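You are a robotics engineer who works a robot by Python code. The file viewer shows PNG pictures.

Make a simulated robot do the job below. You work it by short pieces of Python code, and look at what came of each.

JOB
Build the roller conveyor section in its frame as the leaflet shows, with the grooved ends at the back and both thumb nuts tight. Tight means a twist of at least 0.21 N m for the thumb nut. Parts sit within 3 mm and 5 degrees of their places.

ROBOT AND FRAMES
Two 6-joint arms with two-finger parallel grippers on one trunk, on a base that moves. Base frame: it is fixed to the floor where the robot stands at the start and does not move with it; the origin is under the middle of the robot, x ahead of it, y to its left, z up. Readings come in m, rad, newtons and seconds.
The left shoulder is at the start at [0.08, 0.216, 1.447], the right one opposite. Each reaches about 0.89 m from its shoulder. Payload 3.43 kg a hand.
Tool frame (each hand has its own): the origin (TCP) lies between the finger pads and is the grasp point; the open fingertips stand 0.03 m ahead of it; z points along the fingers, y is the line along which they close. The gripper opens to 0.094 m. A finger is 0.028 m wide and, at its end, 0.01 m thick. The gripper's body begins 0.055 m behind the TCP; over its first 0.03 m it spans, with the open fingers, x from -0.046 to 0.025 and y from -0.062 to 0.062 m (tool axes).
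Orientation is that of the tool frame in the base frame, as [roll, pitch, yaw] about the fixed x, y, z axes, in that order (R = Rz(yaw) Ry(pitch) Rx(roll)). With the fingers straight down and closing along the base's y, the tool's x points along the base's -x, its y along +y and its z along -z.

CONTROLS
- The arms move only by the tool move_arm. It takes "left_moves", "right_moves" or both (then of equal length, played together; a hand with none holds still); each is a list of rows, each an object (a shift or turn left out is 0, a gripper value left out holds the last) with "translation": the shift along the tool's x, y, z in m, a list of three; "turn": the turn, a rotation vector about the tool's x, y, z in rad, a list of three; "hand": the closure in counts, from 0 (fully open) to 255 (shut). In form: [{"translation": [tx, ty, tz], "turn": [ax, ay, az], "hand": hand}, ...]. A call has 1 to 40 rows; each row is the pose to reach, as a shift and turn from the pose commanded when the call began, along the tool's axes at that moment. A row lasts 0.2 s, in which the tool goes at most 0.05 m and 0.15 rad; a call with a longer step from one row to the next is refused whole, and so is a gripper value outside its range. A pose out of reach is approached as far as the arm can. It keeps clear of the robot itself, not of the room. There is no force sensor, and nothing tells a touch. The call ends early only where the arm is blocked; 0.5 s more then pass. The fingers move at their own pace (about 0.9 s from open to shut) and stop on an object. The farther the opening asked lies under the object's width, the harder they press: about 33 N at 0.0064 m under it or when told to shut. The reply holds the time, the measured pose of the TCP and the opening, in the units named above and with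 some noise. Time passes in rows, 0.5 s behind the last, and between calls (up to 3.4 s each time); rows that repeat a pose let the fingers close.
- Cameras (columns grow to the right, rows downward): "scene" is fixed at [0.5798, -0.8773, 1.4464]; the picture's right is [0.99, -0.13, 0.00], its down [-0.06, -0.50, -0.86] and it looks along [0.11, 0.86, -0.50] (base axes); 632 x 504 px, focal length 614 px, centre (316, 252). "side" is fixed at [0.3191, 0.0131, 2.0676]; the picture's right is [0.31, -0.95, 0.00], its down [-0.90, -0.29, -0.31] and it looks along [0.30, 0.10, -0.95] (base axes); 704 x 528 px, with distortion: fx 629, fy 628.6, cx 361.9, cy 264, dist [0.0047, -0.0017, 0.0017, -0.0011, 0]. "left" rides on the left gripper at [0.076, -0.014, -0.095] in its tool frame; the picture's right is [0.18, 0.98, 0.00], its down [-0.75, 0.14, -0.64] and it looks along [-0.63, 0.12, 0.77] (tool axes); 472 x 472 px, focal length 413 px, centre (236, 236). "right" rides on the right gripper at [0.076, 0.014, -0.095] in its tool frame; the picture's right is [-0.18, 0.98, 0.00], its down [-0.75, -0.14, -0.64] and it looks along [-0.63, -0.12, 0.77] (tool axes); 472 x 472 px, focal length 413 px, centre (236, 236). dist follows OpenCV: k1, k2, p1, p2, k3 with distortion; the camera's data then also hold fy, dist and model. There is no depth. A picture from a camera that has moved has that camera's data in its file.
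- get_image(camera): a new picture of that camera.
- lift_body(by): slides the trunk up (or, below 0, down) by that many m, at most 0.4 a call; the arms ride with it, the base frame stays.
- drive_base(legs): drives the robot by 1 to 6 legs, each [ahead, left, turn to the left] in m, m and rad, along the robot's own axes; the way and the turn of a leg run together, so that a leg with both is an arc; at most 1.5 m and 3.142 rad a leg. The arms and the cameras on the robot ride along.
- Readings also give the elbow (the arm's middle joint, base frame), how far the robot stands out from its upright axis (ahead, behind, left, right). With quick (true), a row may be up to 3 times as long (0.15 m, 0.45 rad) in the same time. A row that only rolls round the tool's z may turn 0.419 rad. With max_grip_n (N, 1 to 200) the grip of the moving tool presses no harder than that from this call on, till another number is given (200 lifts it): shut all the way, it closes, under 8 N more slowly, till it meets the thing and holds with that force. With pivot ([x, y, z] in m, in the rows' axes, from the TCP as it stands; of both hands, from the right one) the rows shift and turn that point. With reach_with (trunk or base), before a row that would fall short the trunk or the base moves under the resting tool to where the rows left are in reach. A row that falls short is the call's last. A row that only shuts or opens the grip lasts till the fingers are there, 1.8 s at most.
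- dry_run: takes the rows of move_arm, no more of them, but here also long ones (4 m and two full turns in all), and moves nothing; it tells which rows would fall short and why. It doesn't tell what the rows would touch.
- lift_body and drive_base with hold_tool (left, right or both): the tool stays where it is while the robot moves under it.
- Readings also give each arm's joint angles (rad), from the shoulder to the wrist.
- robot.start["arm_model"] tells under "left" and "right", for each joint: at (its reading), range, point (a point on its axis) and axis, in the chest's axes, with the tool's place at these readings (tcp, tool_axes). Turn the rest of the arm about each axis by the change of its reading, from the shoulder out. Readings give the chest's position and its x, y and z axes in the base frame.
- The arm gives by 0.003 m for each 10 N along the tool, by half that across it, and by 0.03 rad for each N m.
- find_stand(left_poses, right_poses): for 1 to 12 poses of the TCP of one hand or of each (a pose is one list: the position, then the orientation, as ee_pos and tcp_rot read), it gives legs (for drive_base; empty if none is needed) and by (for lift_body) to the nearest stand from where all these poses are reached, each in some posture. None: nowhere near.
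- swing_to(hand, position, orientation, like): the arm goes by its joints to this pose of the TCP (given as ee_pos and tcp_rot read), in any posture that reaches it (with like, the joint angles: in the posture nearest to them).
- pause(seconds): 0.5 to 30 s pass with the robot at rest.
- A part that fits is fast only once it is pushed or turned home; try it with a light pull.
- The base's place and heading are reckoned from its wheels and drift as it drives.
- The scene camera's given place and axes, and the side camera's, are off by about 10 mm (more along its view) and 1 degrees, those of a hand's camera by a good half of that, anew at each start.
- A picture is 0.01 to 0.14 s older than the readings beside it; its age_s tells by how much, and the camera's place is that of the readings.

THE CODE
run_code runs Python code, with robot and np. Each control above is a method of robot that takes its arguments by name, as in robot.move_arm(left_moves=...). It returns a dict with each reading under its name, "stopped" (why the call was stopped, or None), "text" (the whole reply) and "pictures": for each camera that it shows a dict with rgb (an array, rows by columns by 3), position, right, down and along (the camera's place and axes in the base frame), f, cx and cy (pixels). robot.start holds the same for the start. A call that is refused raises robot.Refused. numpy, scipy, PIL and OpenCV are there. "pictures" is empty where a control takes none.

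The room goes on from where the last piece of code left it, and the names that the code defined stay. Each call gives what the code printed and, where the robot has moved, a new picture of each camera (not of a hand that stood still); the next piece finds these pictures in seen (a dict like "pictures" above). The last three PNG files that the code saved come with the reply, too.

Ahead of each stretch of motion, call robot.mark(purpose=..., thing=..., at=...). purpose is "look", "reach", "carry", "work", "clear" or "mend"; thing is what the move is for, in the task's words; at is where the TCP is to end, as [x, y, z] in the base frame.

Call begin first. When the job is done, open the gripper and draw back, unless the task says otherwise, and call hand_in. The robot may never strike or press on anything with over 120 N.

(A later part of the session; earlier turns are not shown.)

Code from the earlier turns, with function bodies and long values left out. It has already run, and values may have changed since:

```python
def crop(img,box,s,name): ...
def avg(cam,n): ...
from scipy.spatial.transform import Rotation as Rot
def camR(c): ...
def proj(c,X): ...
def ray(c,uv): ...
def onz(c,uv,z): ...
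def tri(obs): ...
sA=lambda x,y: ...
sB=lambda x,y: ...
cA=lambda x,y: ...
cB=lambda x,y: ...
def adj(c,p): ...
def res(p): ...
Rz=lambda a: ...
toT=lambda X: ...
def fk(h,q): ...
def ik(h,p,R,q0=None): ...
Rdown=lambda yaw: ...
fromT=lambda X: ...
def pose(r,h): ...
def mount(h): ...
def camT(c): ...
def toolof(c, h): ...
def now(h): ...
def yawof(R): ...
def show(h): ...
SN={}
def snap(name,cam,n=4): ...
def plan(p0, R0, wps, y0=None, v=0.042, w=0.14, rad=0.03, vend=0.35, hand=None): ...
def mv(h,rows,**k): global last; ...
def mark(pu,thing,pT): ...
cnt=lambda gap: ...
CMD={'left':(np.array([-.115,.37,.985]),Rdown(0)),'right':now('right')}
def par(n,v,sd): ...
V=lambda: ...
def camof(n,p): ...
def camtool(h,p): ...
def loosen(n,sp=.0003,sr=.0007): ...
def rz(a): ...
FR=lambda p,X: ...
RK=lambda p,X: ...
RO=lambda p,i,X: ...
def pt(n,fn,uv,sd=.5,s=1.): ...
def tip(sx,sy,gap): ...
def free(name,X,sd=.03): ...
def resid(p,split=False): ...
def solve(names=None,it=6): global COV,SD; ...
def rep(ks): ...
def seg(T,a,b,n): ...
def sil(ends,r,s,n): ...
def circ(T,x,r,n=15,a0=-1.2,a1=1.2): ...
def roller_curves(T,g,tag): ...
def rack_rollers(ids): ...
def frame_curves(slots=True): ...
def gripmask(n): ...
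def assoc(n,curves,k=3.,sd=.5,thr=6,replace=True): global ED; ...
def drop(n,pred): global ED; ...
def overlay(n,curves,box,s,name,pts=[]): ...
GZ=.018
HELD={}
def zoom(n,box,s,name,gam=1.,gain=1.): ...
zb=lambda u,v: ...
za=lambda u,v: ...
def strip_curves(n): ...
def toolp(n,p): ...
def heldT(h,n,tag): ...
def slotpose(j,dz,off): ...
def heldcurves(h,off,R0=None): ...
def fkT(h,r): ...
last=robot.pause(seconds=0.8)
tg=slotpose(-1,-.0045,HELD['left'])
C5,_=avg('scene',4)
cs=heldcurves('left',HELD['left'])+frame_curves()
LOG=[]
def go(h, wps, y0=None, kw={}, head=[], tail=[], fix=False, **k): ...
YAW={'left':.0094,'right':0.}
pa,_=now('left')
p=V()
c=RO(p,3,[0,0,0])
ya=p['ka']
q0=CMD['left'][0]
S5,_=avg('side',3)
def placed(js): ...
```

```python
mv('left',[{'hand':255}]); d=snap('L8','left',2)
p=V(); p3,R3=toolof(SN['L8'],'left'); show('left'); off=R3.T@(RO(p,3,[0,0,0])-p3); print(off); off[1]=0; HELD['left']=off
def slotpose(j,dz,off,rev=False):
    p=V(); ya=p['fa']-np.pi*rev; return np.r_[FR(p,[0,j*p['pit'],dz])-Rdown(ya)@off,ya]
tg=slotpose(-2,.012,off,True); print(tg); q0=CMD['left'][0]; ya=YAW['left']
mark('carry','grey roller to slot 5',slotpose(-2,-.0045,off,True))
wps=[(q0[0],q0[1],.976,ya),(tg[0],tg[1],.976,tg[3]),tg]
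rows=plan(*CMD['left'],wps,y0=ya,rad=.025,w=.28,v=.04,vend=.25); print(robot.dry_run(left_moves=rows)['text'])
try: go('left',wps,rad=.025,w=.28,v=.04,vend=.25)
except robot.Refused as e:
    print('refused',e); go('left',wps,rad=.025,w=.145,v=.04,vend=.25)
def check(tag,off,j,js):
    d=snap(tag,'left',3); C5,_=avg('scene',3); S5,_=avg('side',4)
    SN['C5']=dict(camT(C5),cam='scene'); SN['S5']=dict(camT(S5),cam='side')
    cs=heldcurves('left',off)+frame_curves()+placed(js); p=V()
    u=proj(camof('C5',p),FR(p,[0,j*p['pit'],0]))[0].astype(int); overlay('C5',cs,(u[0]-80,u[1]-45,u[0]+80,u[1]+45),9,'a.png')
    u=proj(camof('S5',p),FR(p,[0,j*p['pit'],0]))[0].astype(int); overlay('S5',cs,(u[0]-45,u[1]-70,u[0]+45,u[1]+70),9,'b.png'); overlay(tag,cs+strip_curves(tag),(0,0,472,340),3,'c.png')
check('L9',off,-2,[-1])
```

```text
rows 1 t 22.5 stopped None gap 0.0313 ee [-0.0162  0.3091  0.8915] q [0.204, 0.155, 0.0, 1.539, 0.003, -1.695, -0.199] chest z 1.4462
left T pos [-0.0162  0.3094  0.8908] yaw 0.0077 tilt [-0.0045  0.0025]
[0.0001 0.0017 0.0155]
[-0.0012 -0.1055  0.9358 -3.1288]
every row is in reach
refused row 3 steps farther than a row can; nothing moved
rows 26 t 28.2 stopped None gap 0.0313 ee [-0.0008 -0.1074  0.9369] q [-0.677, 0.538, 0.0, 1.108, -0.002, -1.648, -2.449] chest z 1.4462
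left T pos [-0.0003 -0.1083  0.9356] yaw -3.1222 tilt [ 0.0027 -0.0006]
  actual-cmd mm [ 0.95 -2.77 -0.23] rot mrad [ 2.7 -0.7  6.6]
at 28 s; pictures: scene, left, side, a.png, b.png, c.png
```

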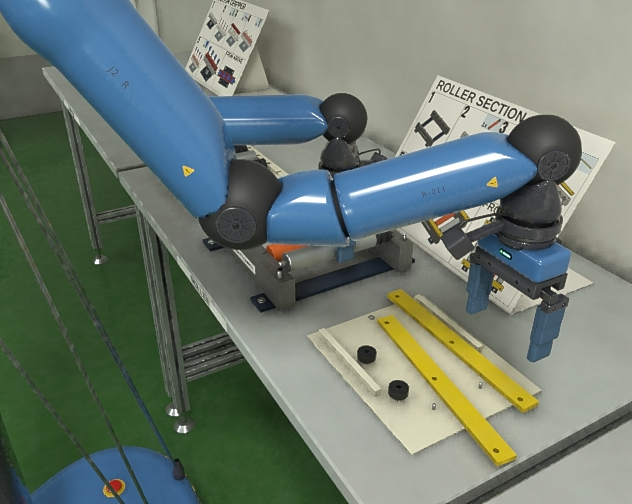

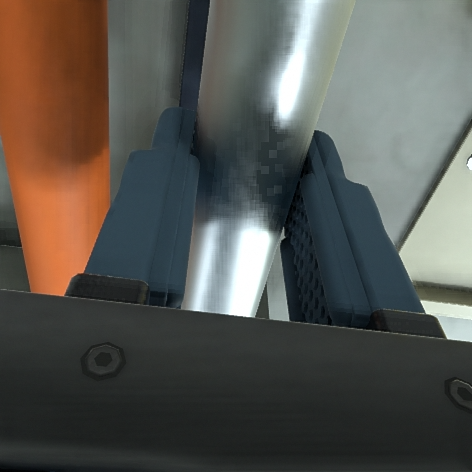

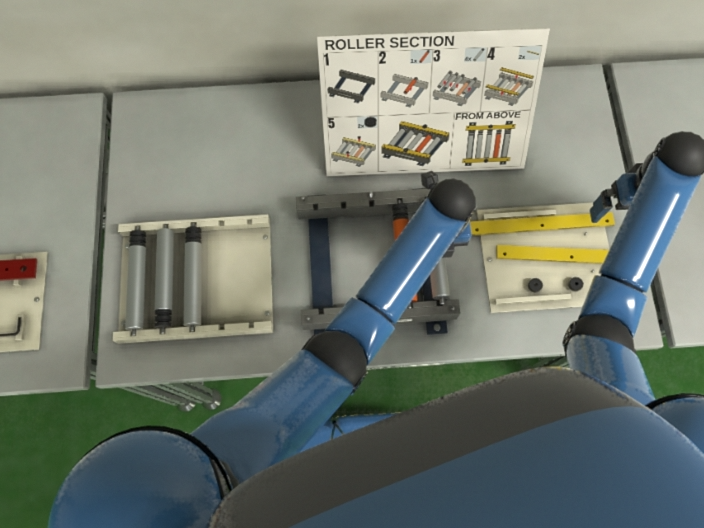

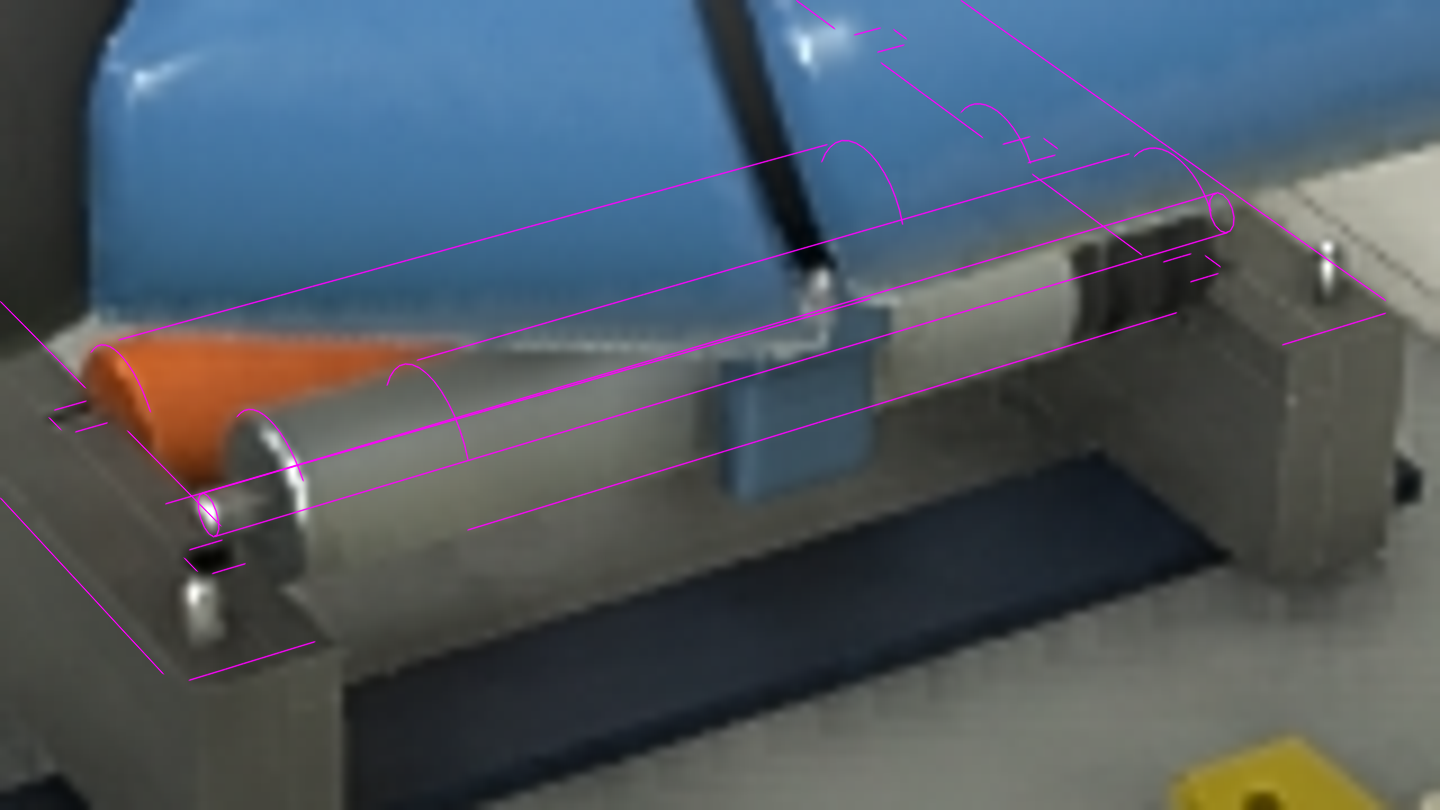

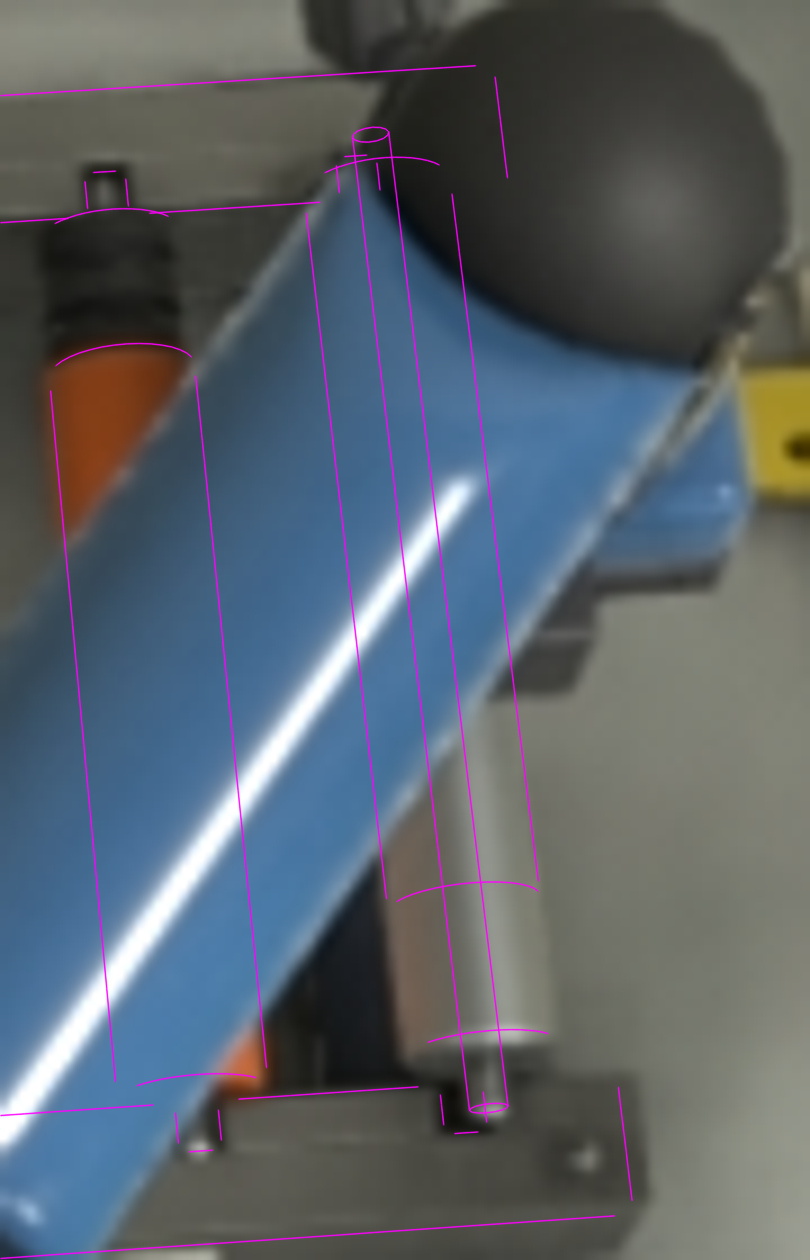

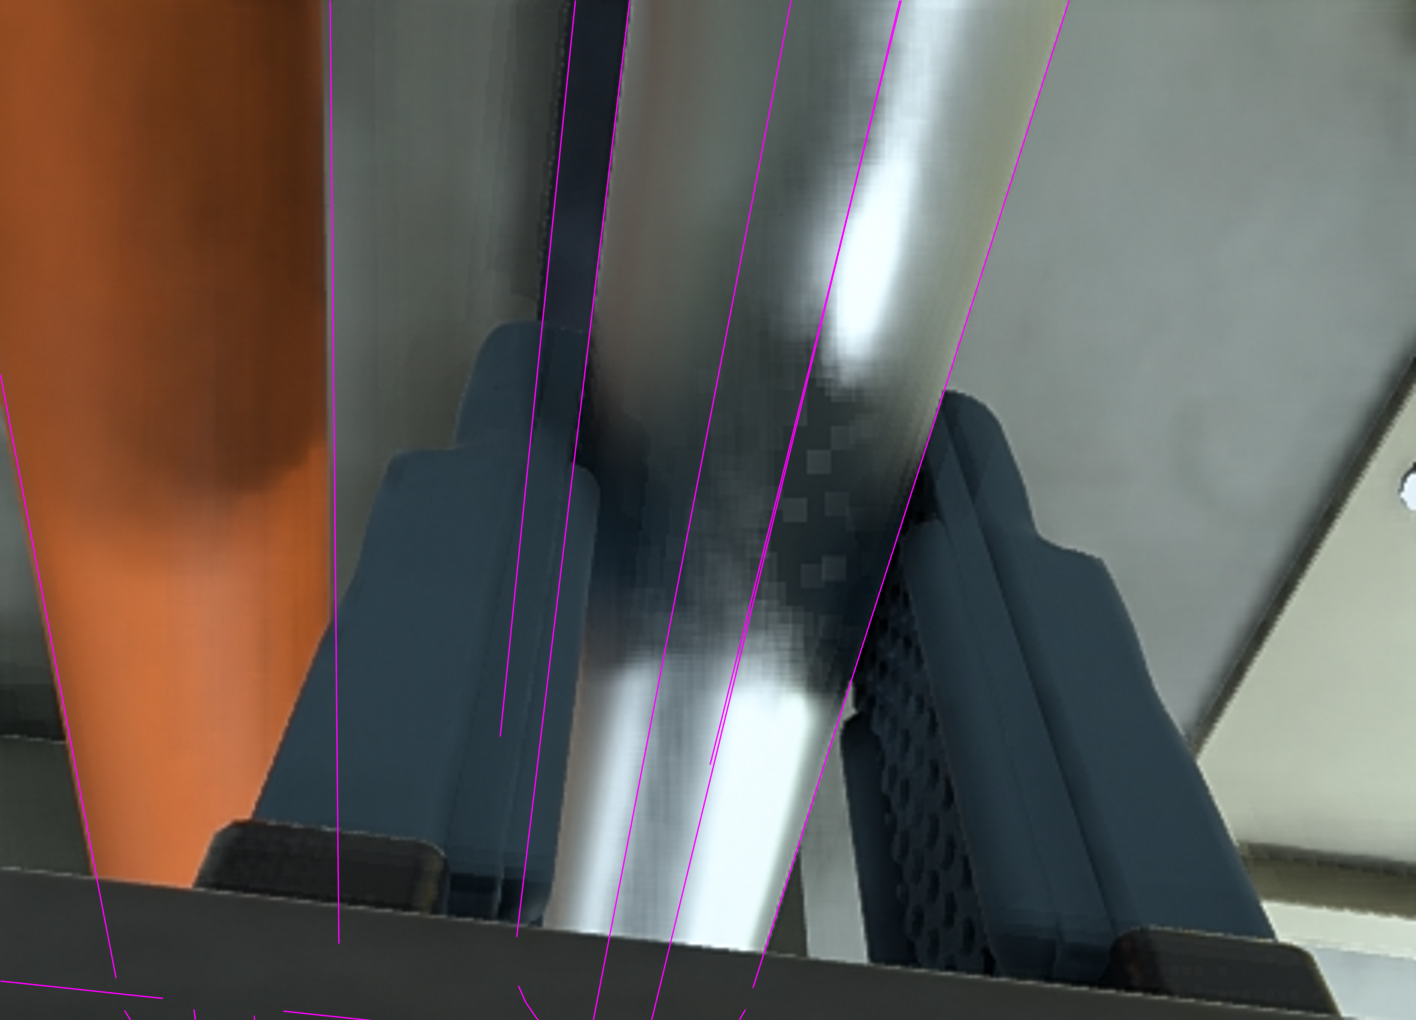

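```python
def seat(j,off,rev,yawc=0.):
    tg=slotpose(j,.0058,off,rev); tg[3]+=yawc
    pa,Ra=go('left',[tg],v=.005,fix=True); e=pa-tg[:3]
    if np.abs(e[:2]).max()>.0026: print('OFF',e); return
    tg=slotpose(j,-.0045,off,rev); tg[3]+=yawc; tg[:2]+=e[:2]*.2
    go('left',[tg+[0,0,.009,0],tg],v=.0035,rad=.001,fix=True)
seat(-2,off,True,-.004)
check('L10',off,-2,[-1])
```

```text
rows 3 t 29.0 stopped None gap 0.0313 ee [-0.0013 -0.1029  0.9301] q [-0.668, 0.531, 0.0, 1.101, -0.002, -1.635, -2.466] chest z 1.4462
left T pos [-0.0003 -0.1028  0.9304] yaw -3.1318 tilt [ 0.0035 -0.0006]
  actual-cmd mm [0.98 2.7  0.76] rot mrad [ 3.5 -0.6  1. ]
OFF [0.001  0.0027 0.0008]
at 29 s; pictures: scene, left, side, a.png, b.png, c.png
```

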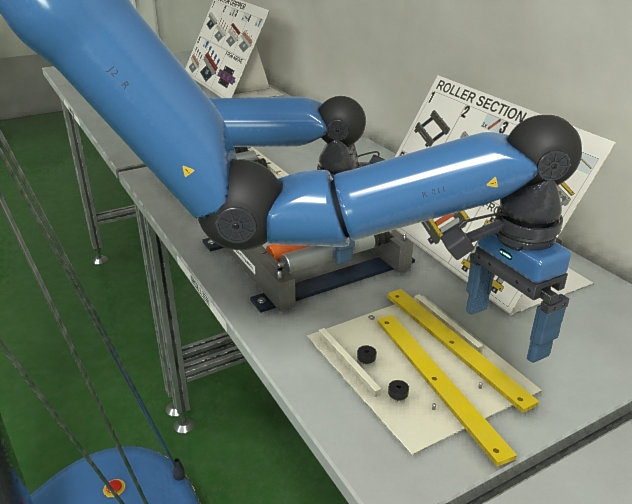

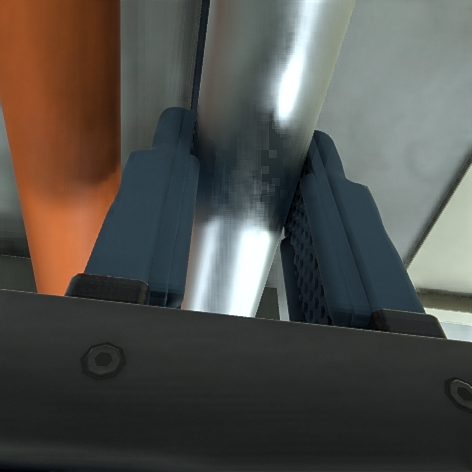

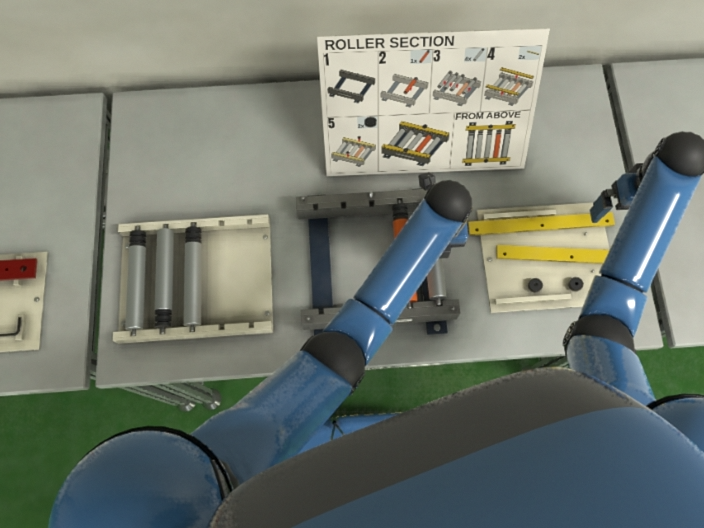

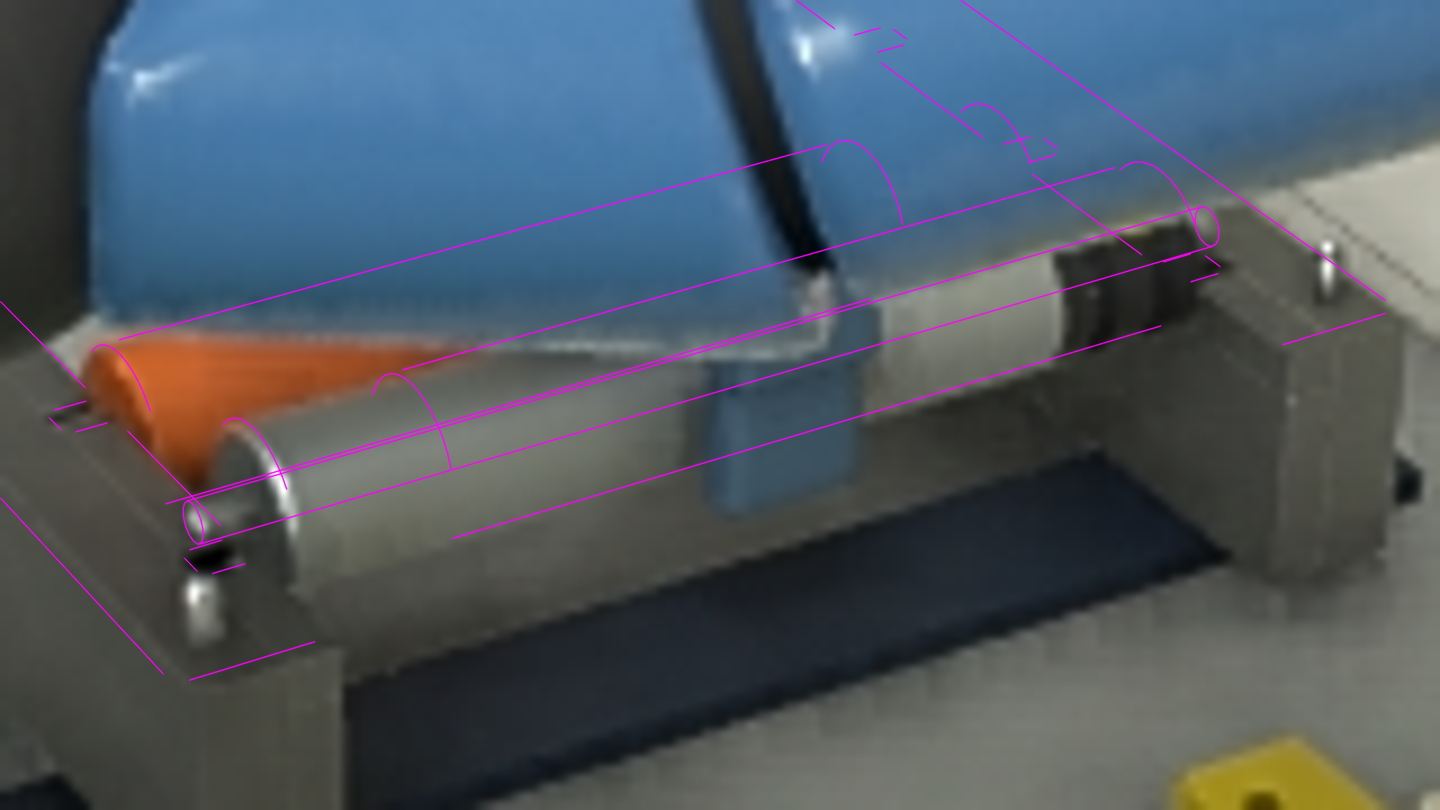

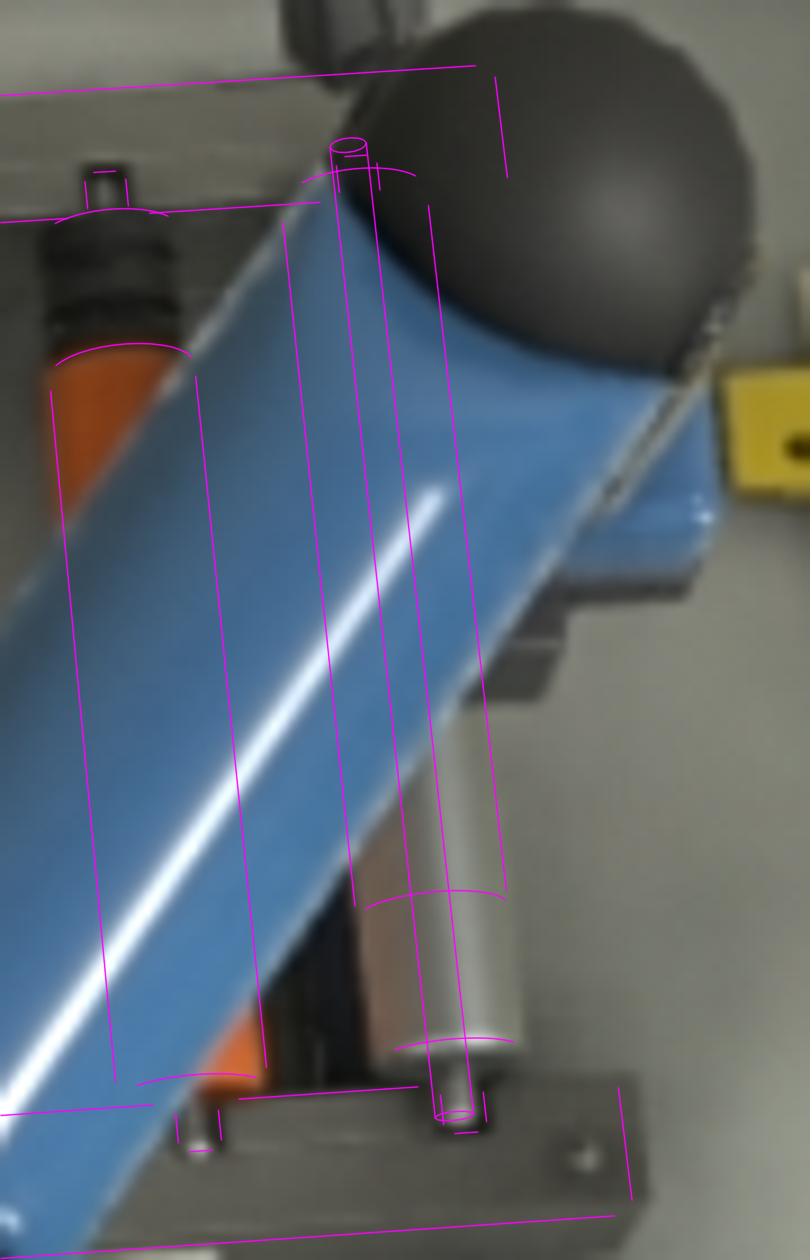

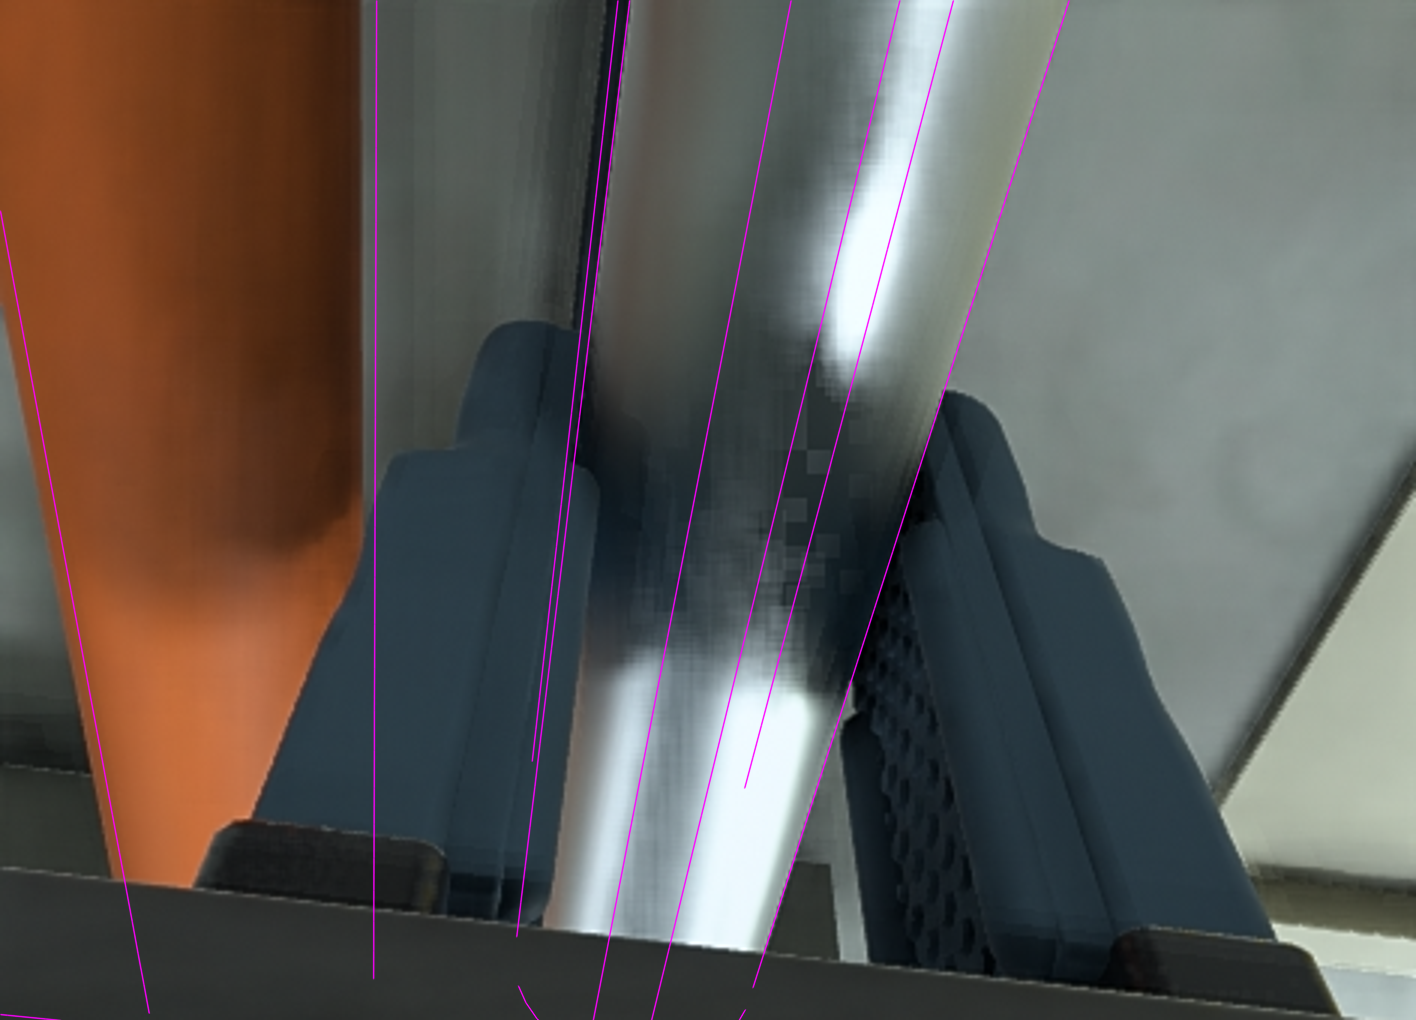

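```python
tg=slotpose(-2,-.0045,off,True); tg[3]-=.003; tg[1]+=.0015
go('left',[tg+[0,0,.009,0],tg],v=.0035,rad=.001,fix=True)
check('L11',off,-2,[-1])
```

```text
rows 5 t 30.4 stopped None gap 0.0313 ee [-0.0023 -0.1047  0.9197] q [-0.672, 0.529, 0.0, 1.073, -0.002, -1.602, -2.461] chest z 1.4463
left T pos [-0.0013 -0.1043  0.9197] yaw -3.1309 tilt [ 0.002  -0.0004]
  actual-cmd mm [-0.1 -0.3  0.4] rot mrad [ 2.  -0.4  1. ]
at 30 s; pictures: scene, left, side, a.png, b.png, c.png
```

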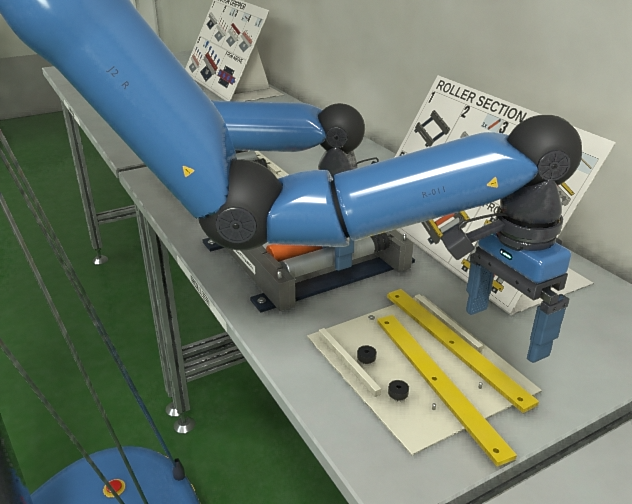

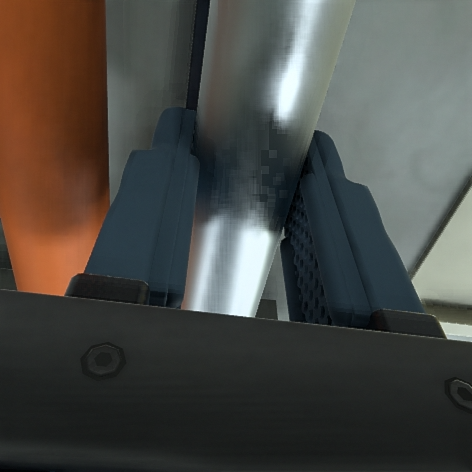

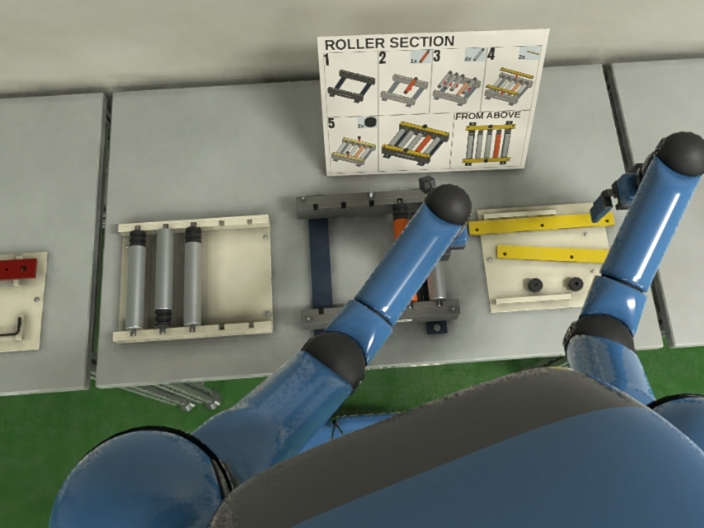

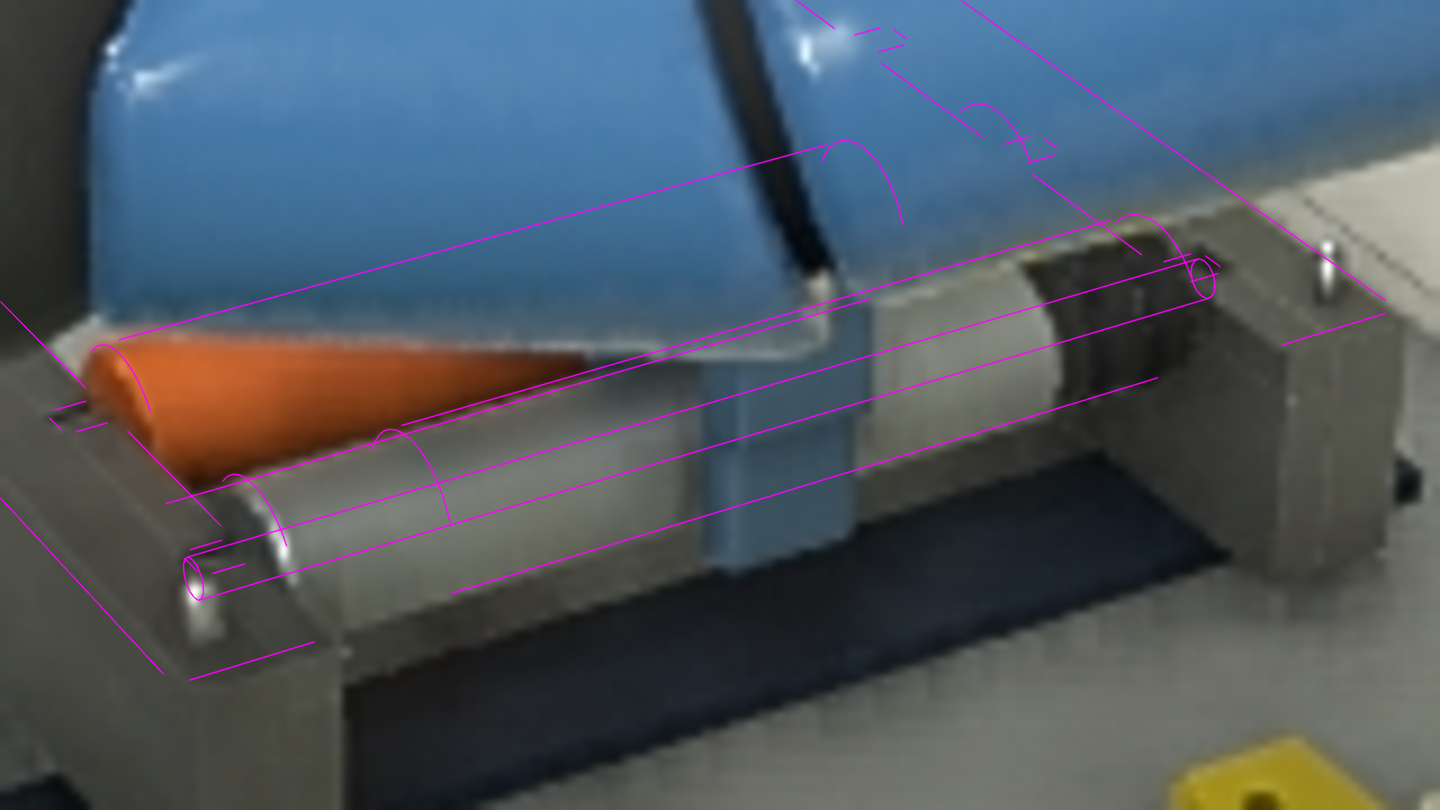

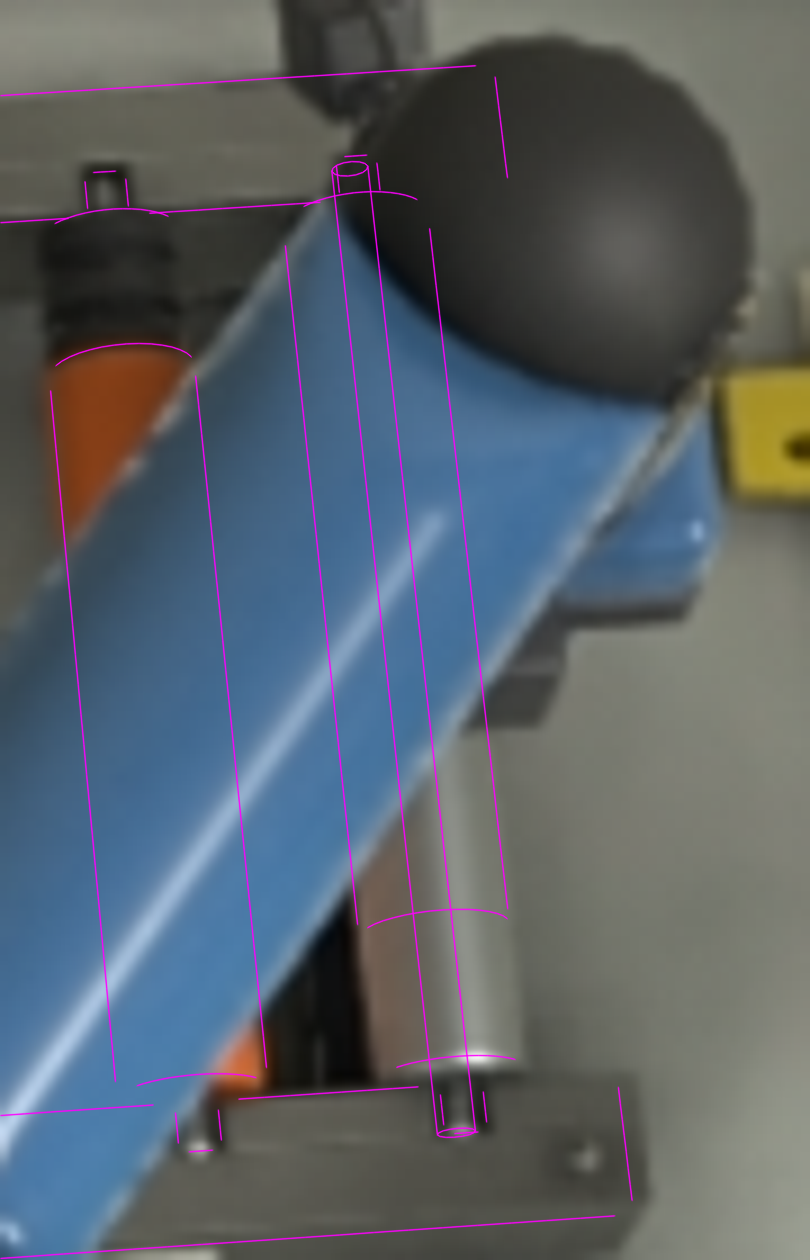

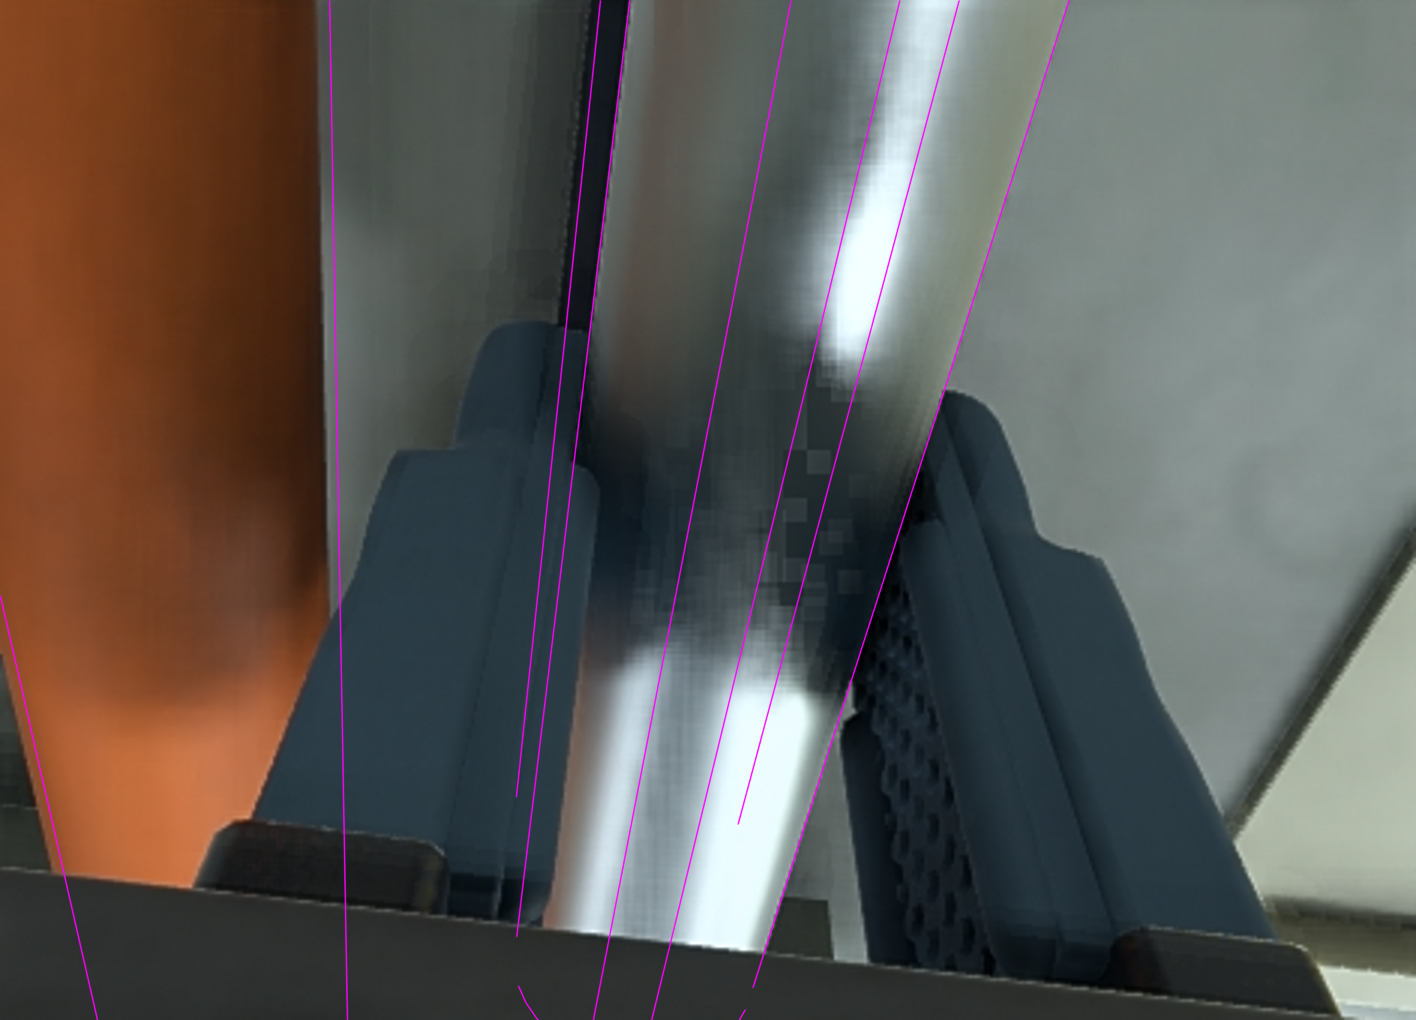

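```python
def fetch(i,tag,j,rev):
    q0=CMD['left'][0]; y0=YAW['left']
    mark('clear','grey roller',(q0[0],q0[1],.965)); mv('left',[{'hand':cnt(.048)}])
    p=V(); c=RO(p,i,[0,0,0]); ya=p['ka']; c[1]-=p[f'r{i}y']*.7
    mark('reach','grey roller',(c[0],c[1],c[2]+GZ))
    go('left',[(q0[0],q0[1],.968,y0),(c[0],c[1],.968,ya),(c[0],c[1],c[2]+GZ,ya)],rad=.025,v=.042,w=.145,vend=.25,tail=[255])
    snap(tag,'left',2); p3,R3=toolof(SN[tag],'left'); off=R3.T@(c-p3); print('off',off); off[1]=0; HELD['left']=off
    if not .029<last['left_finger_gap']<.033: print('BAD GRIP'); return
    tg=slotpose(j,.009,off,rev); q0=CMD['left'][0]
    mark('carry',f'grey roller to slot {3-j}',slotpose(j,-.0045,off,rev))
    go('left',[(q0[0],q0[1],.974,ya),(tg[0],tg[1],.974,tg[3]),tg],rad=.025,w=.145,v=.04,vend=.2); print('target',tg)
    return off
off=fetch(2,'L12',1,False)
check('L13',off,1,[-1,-2])
```

```text
rows 1 t 31.2 stopped None gap 0.048 ee [-0.0036 -0.1042  0.9198] q [-0.674, 0.524, 0.0, 1.075, 0.0, -1.6, -2.461] chest z 1.4472
rows 27 t 37.7 stopped None gap 0.031 ee [-0.0196  0.3673  0.8922] q [0.333, 0.187, 0.0, 1.499, 0.003, -1.686, -0.323] chest z 1.4472
left T pos [-0.0197  0.3658  0.8922] yaw 0.0116 tilt [-0.0037 -0.002 ]
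  actual-cmd mm [-2.62 -0.68 -1.1 ] rot mrad [-3.7 -2.   0.4]
off [-0.0026  0.0007  0.0169]
rows 13 t 40.8 stopped None gap 0.0312 ee [-0.0077  0.0611  0.9353] q [-0.382, 0.26, 0.0, 1.534, 0.005, -1.806, 0.393] chest z 1.4473
left T pos [-0.0092  0.0614  0.9352] yaw 0.0119 tilt [-0.0015  0.0164]
  actual-cmd mm [-3.35 -1.    0.95] rot mrad [-1.6 16.4 -0.9]
target [-0.0059  0.0624  0.9342  0.0128]
at 41 s; pictures: scene, left, side, a.png, b.png, c.png
```

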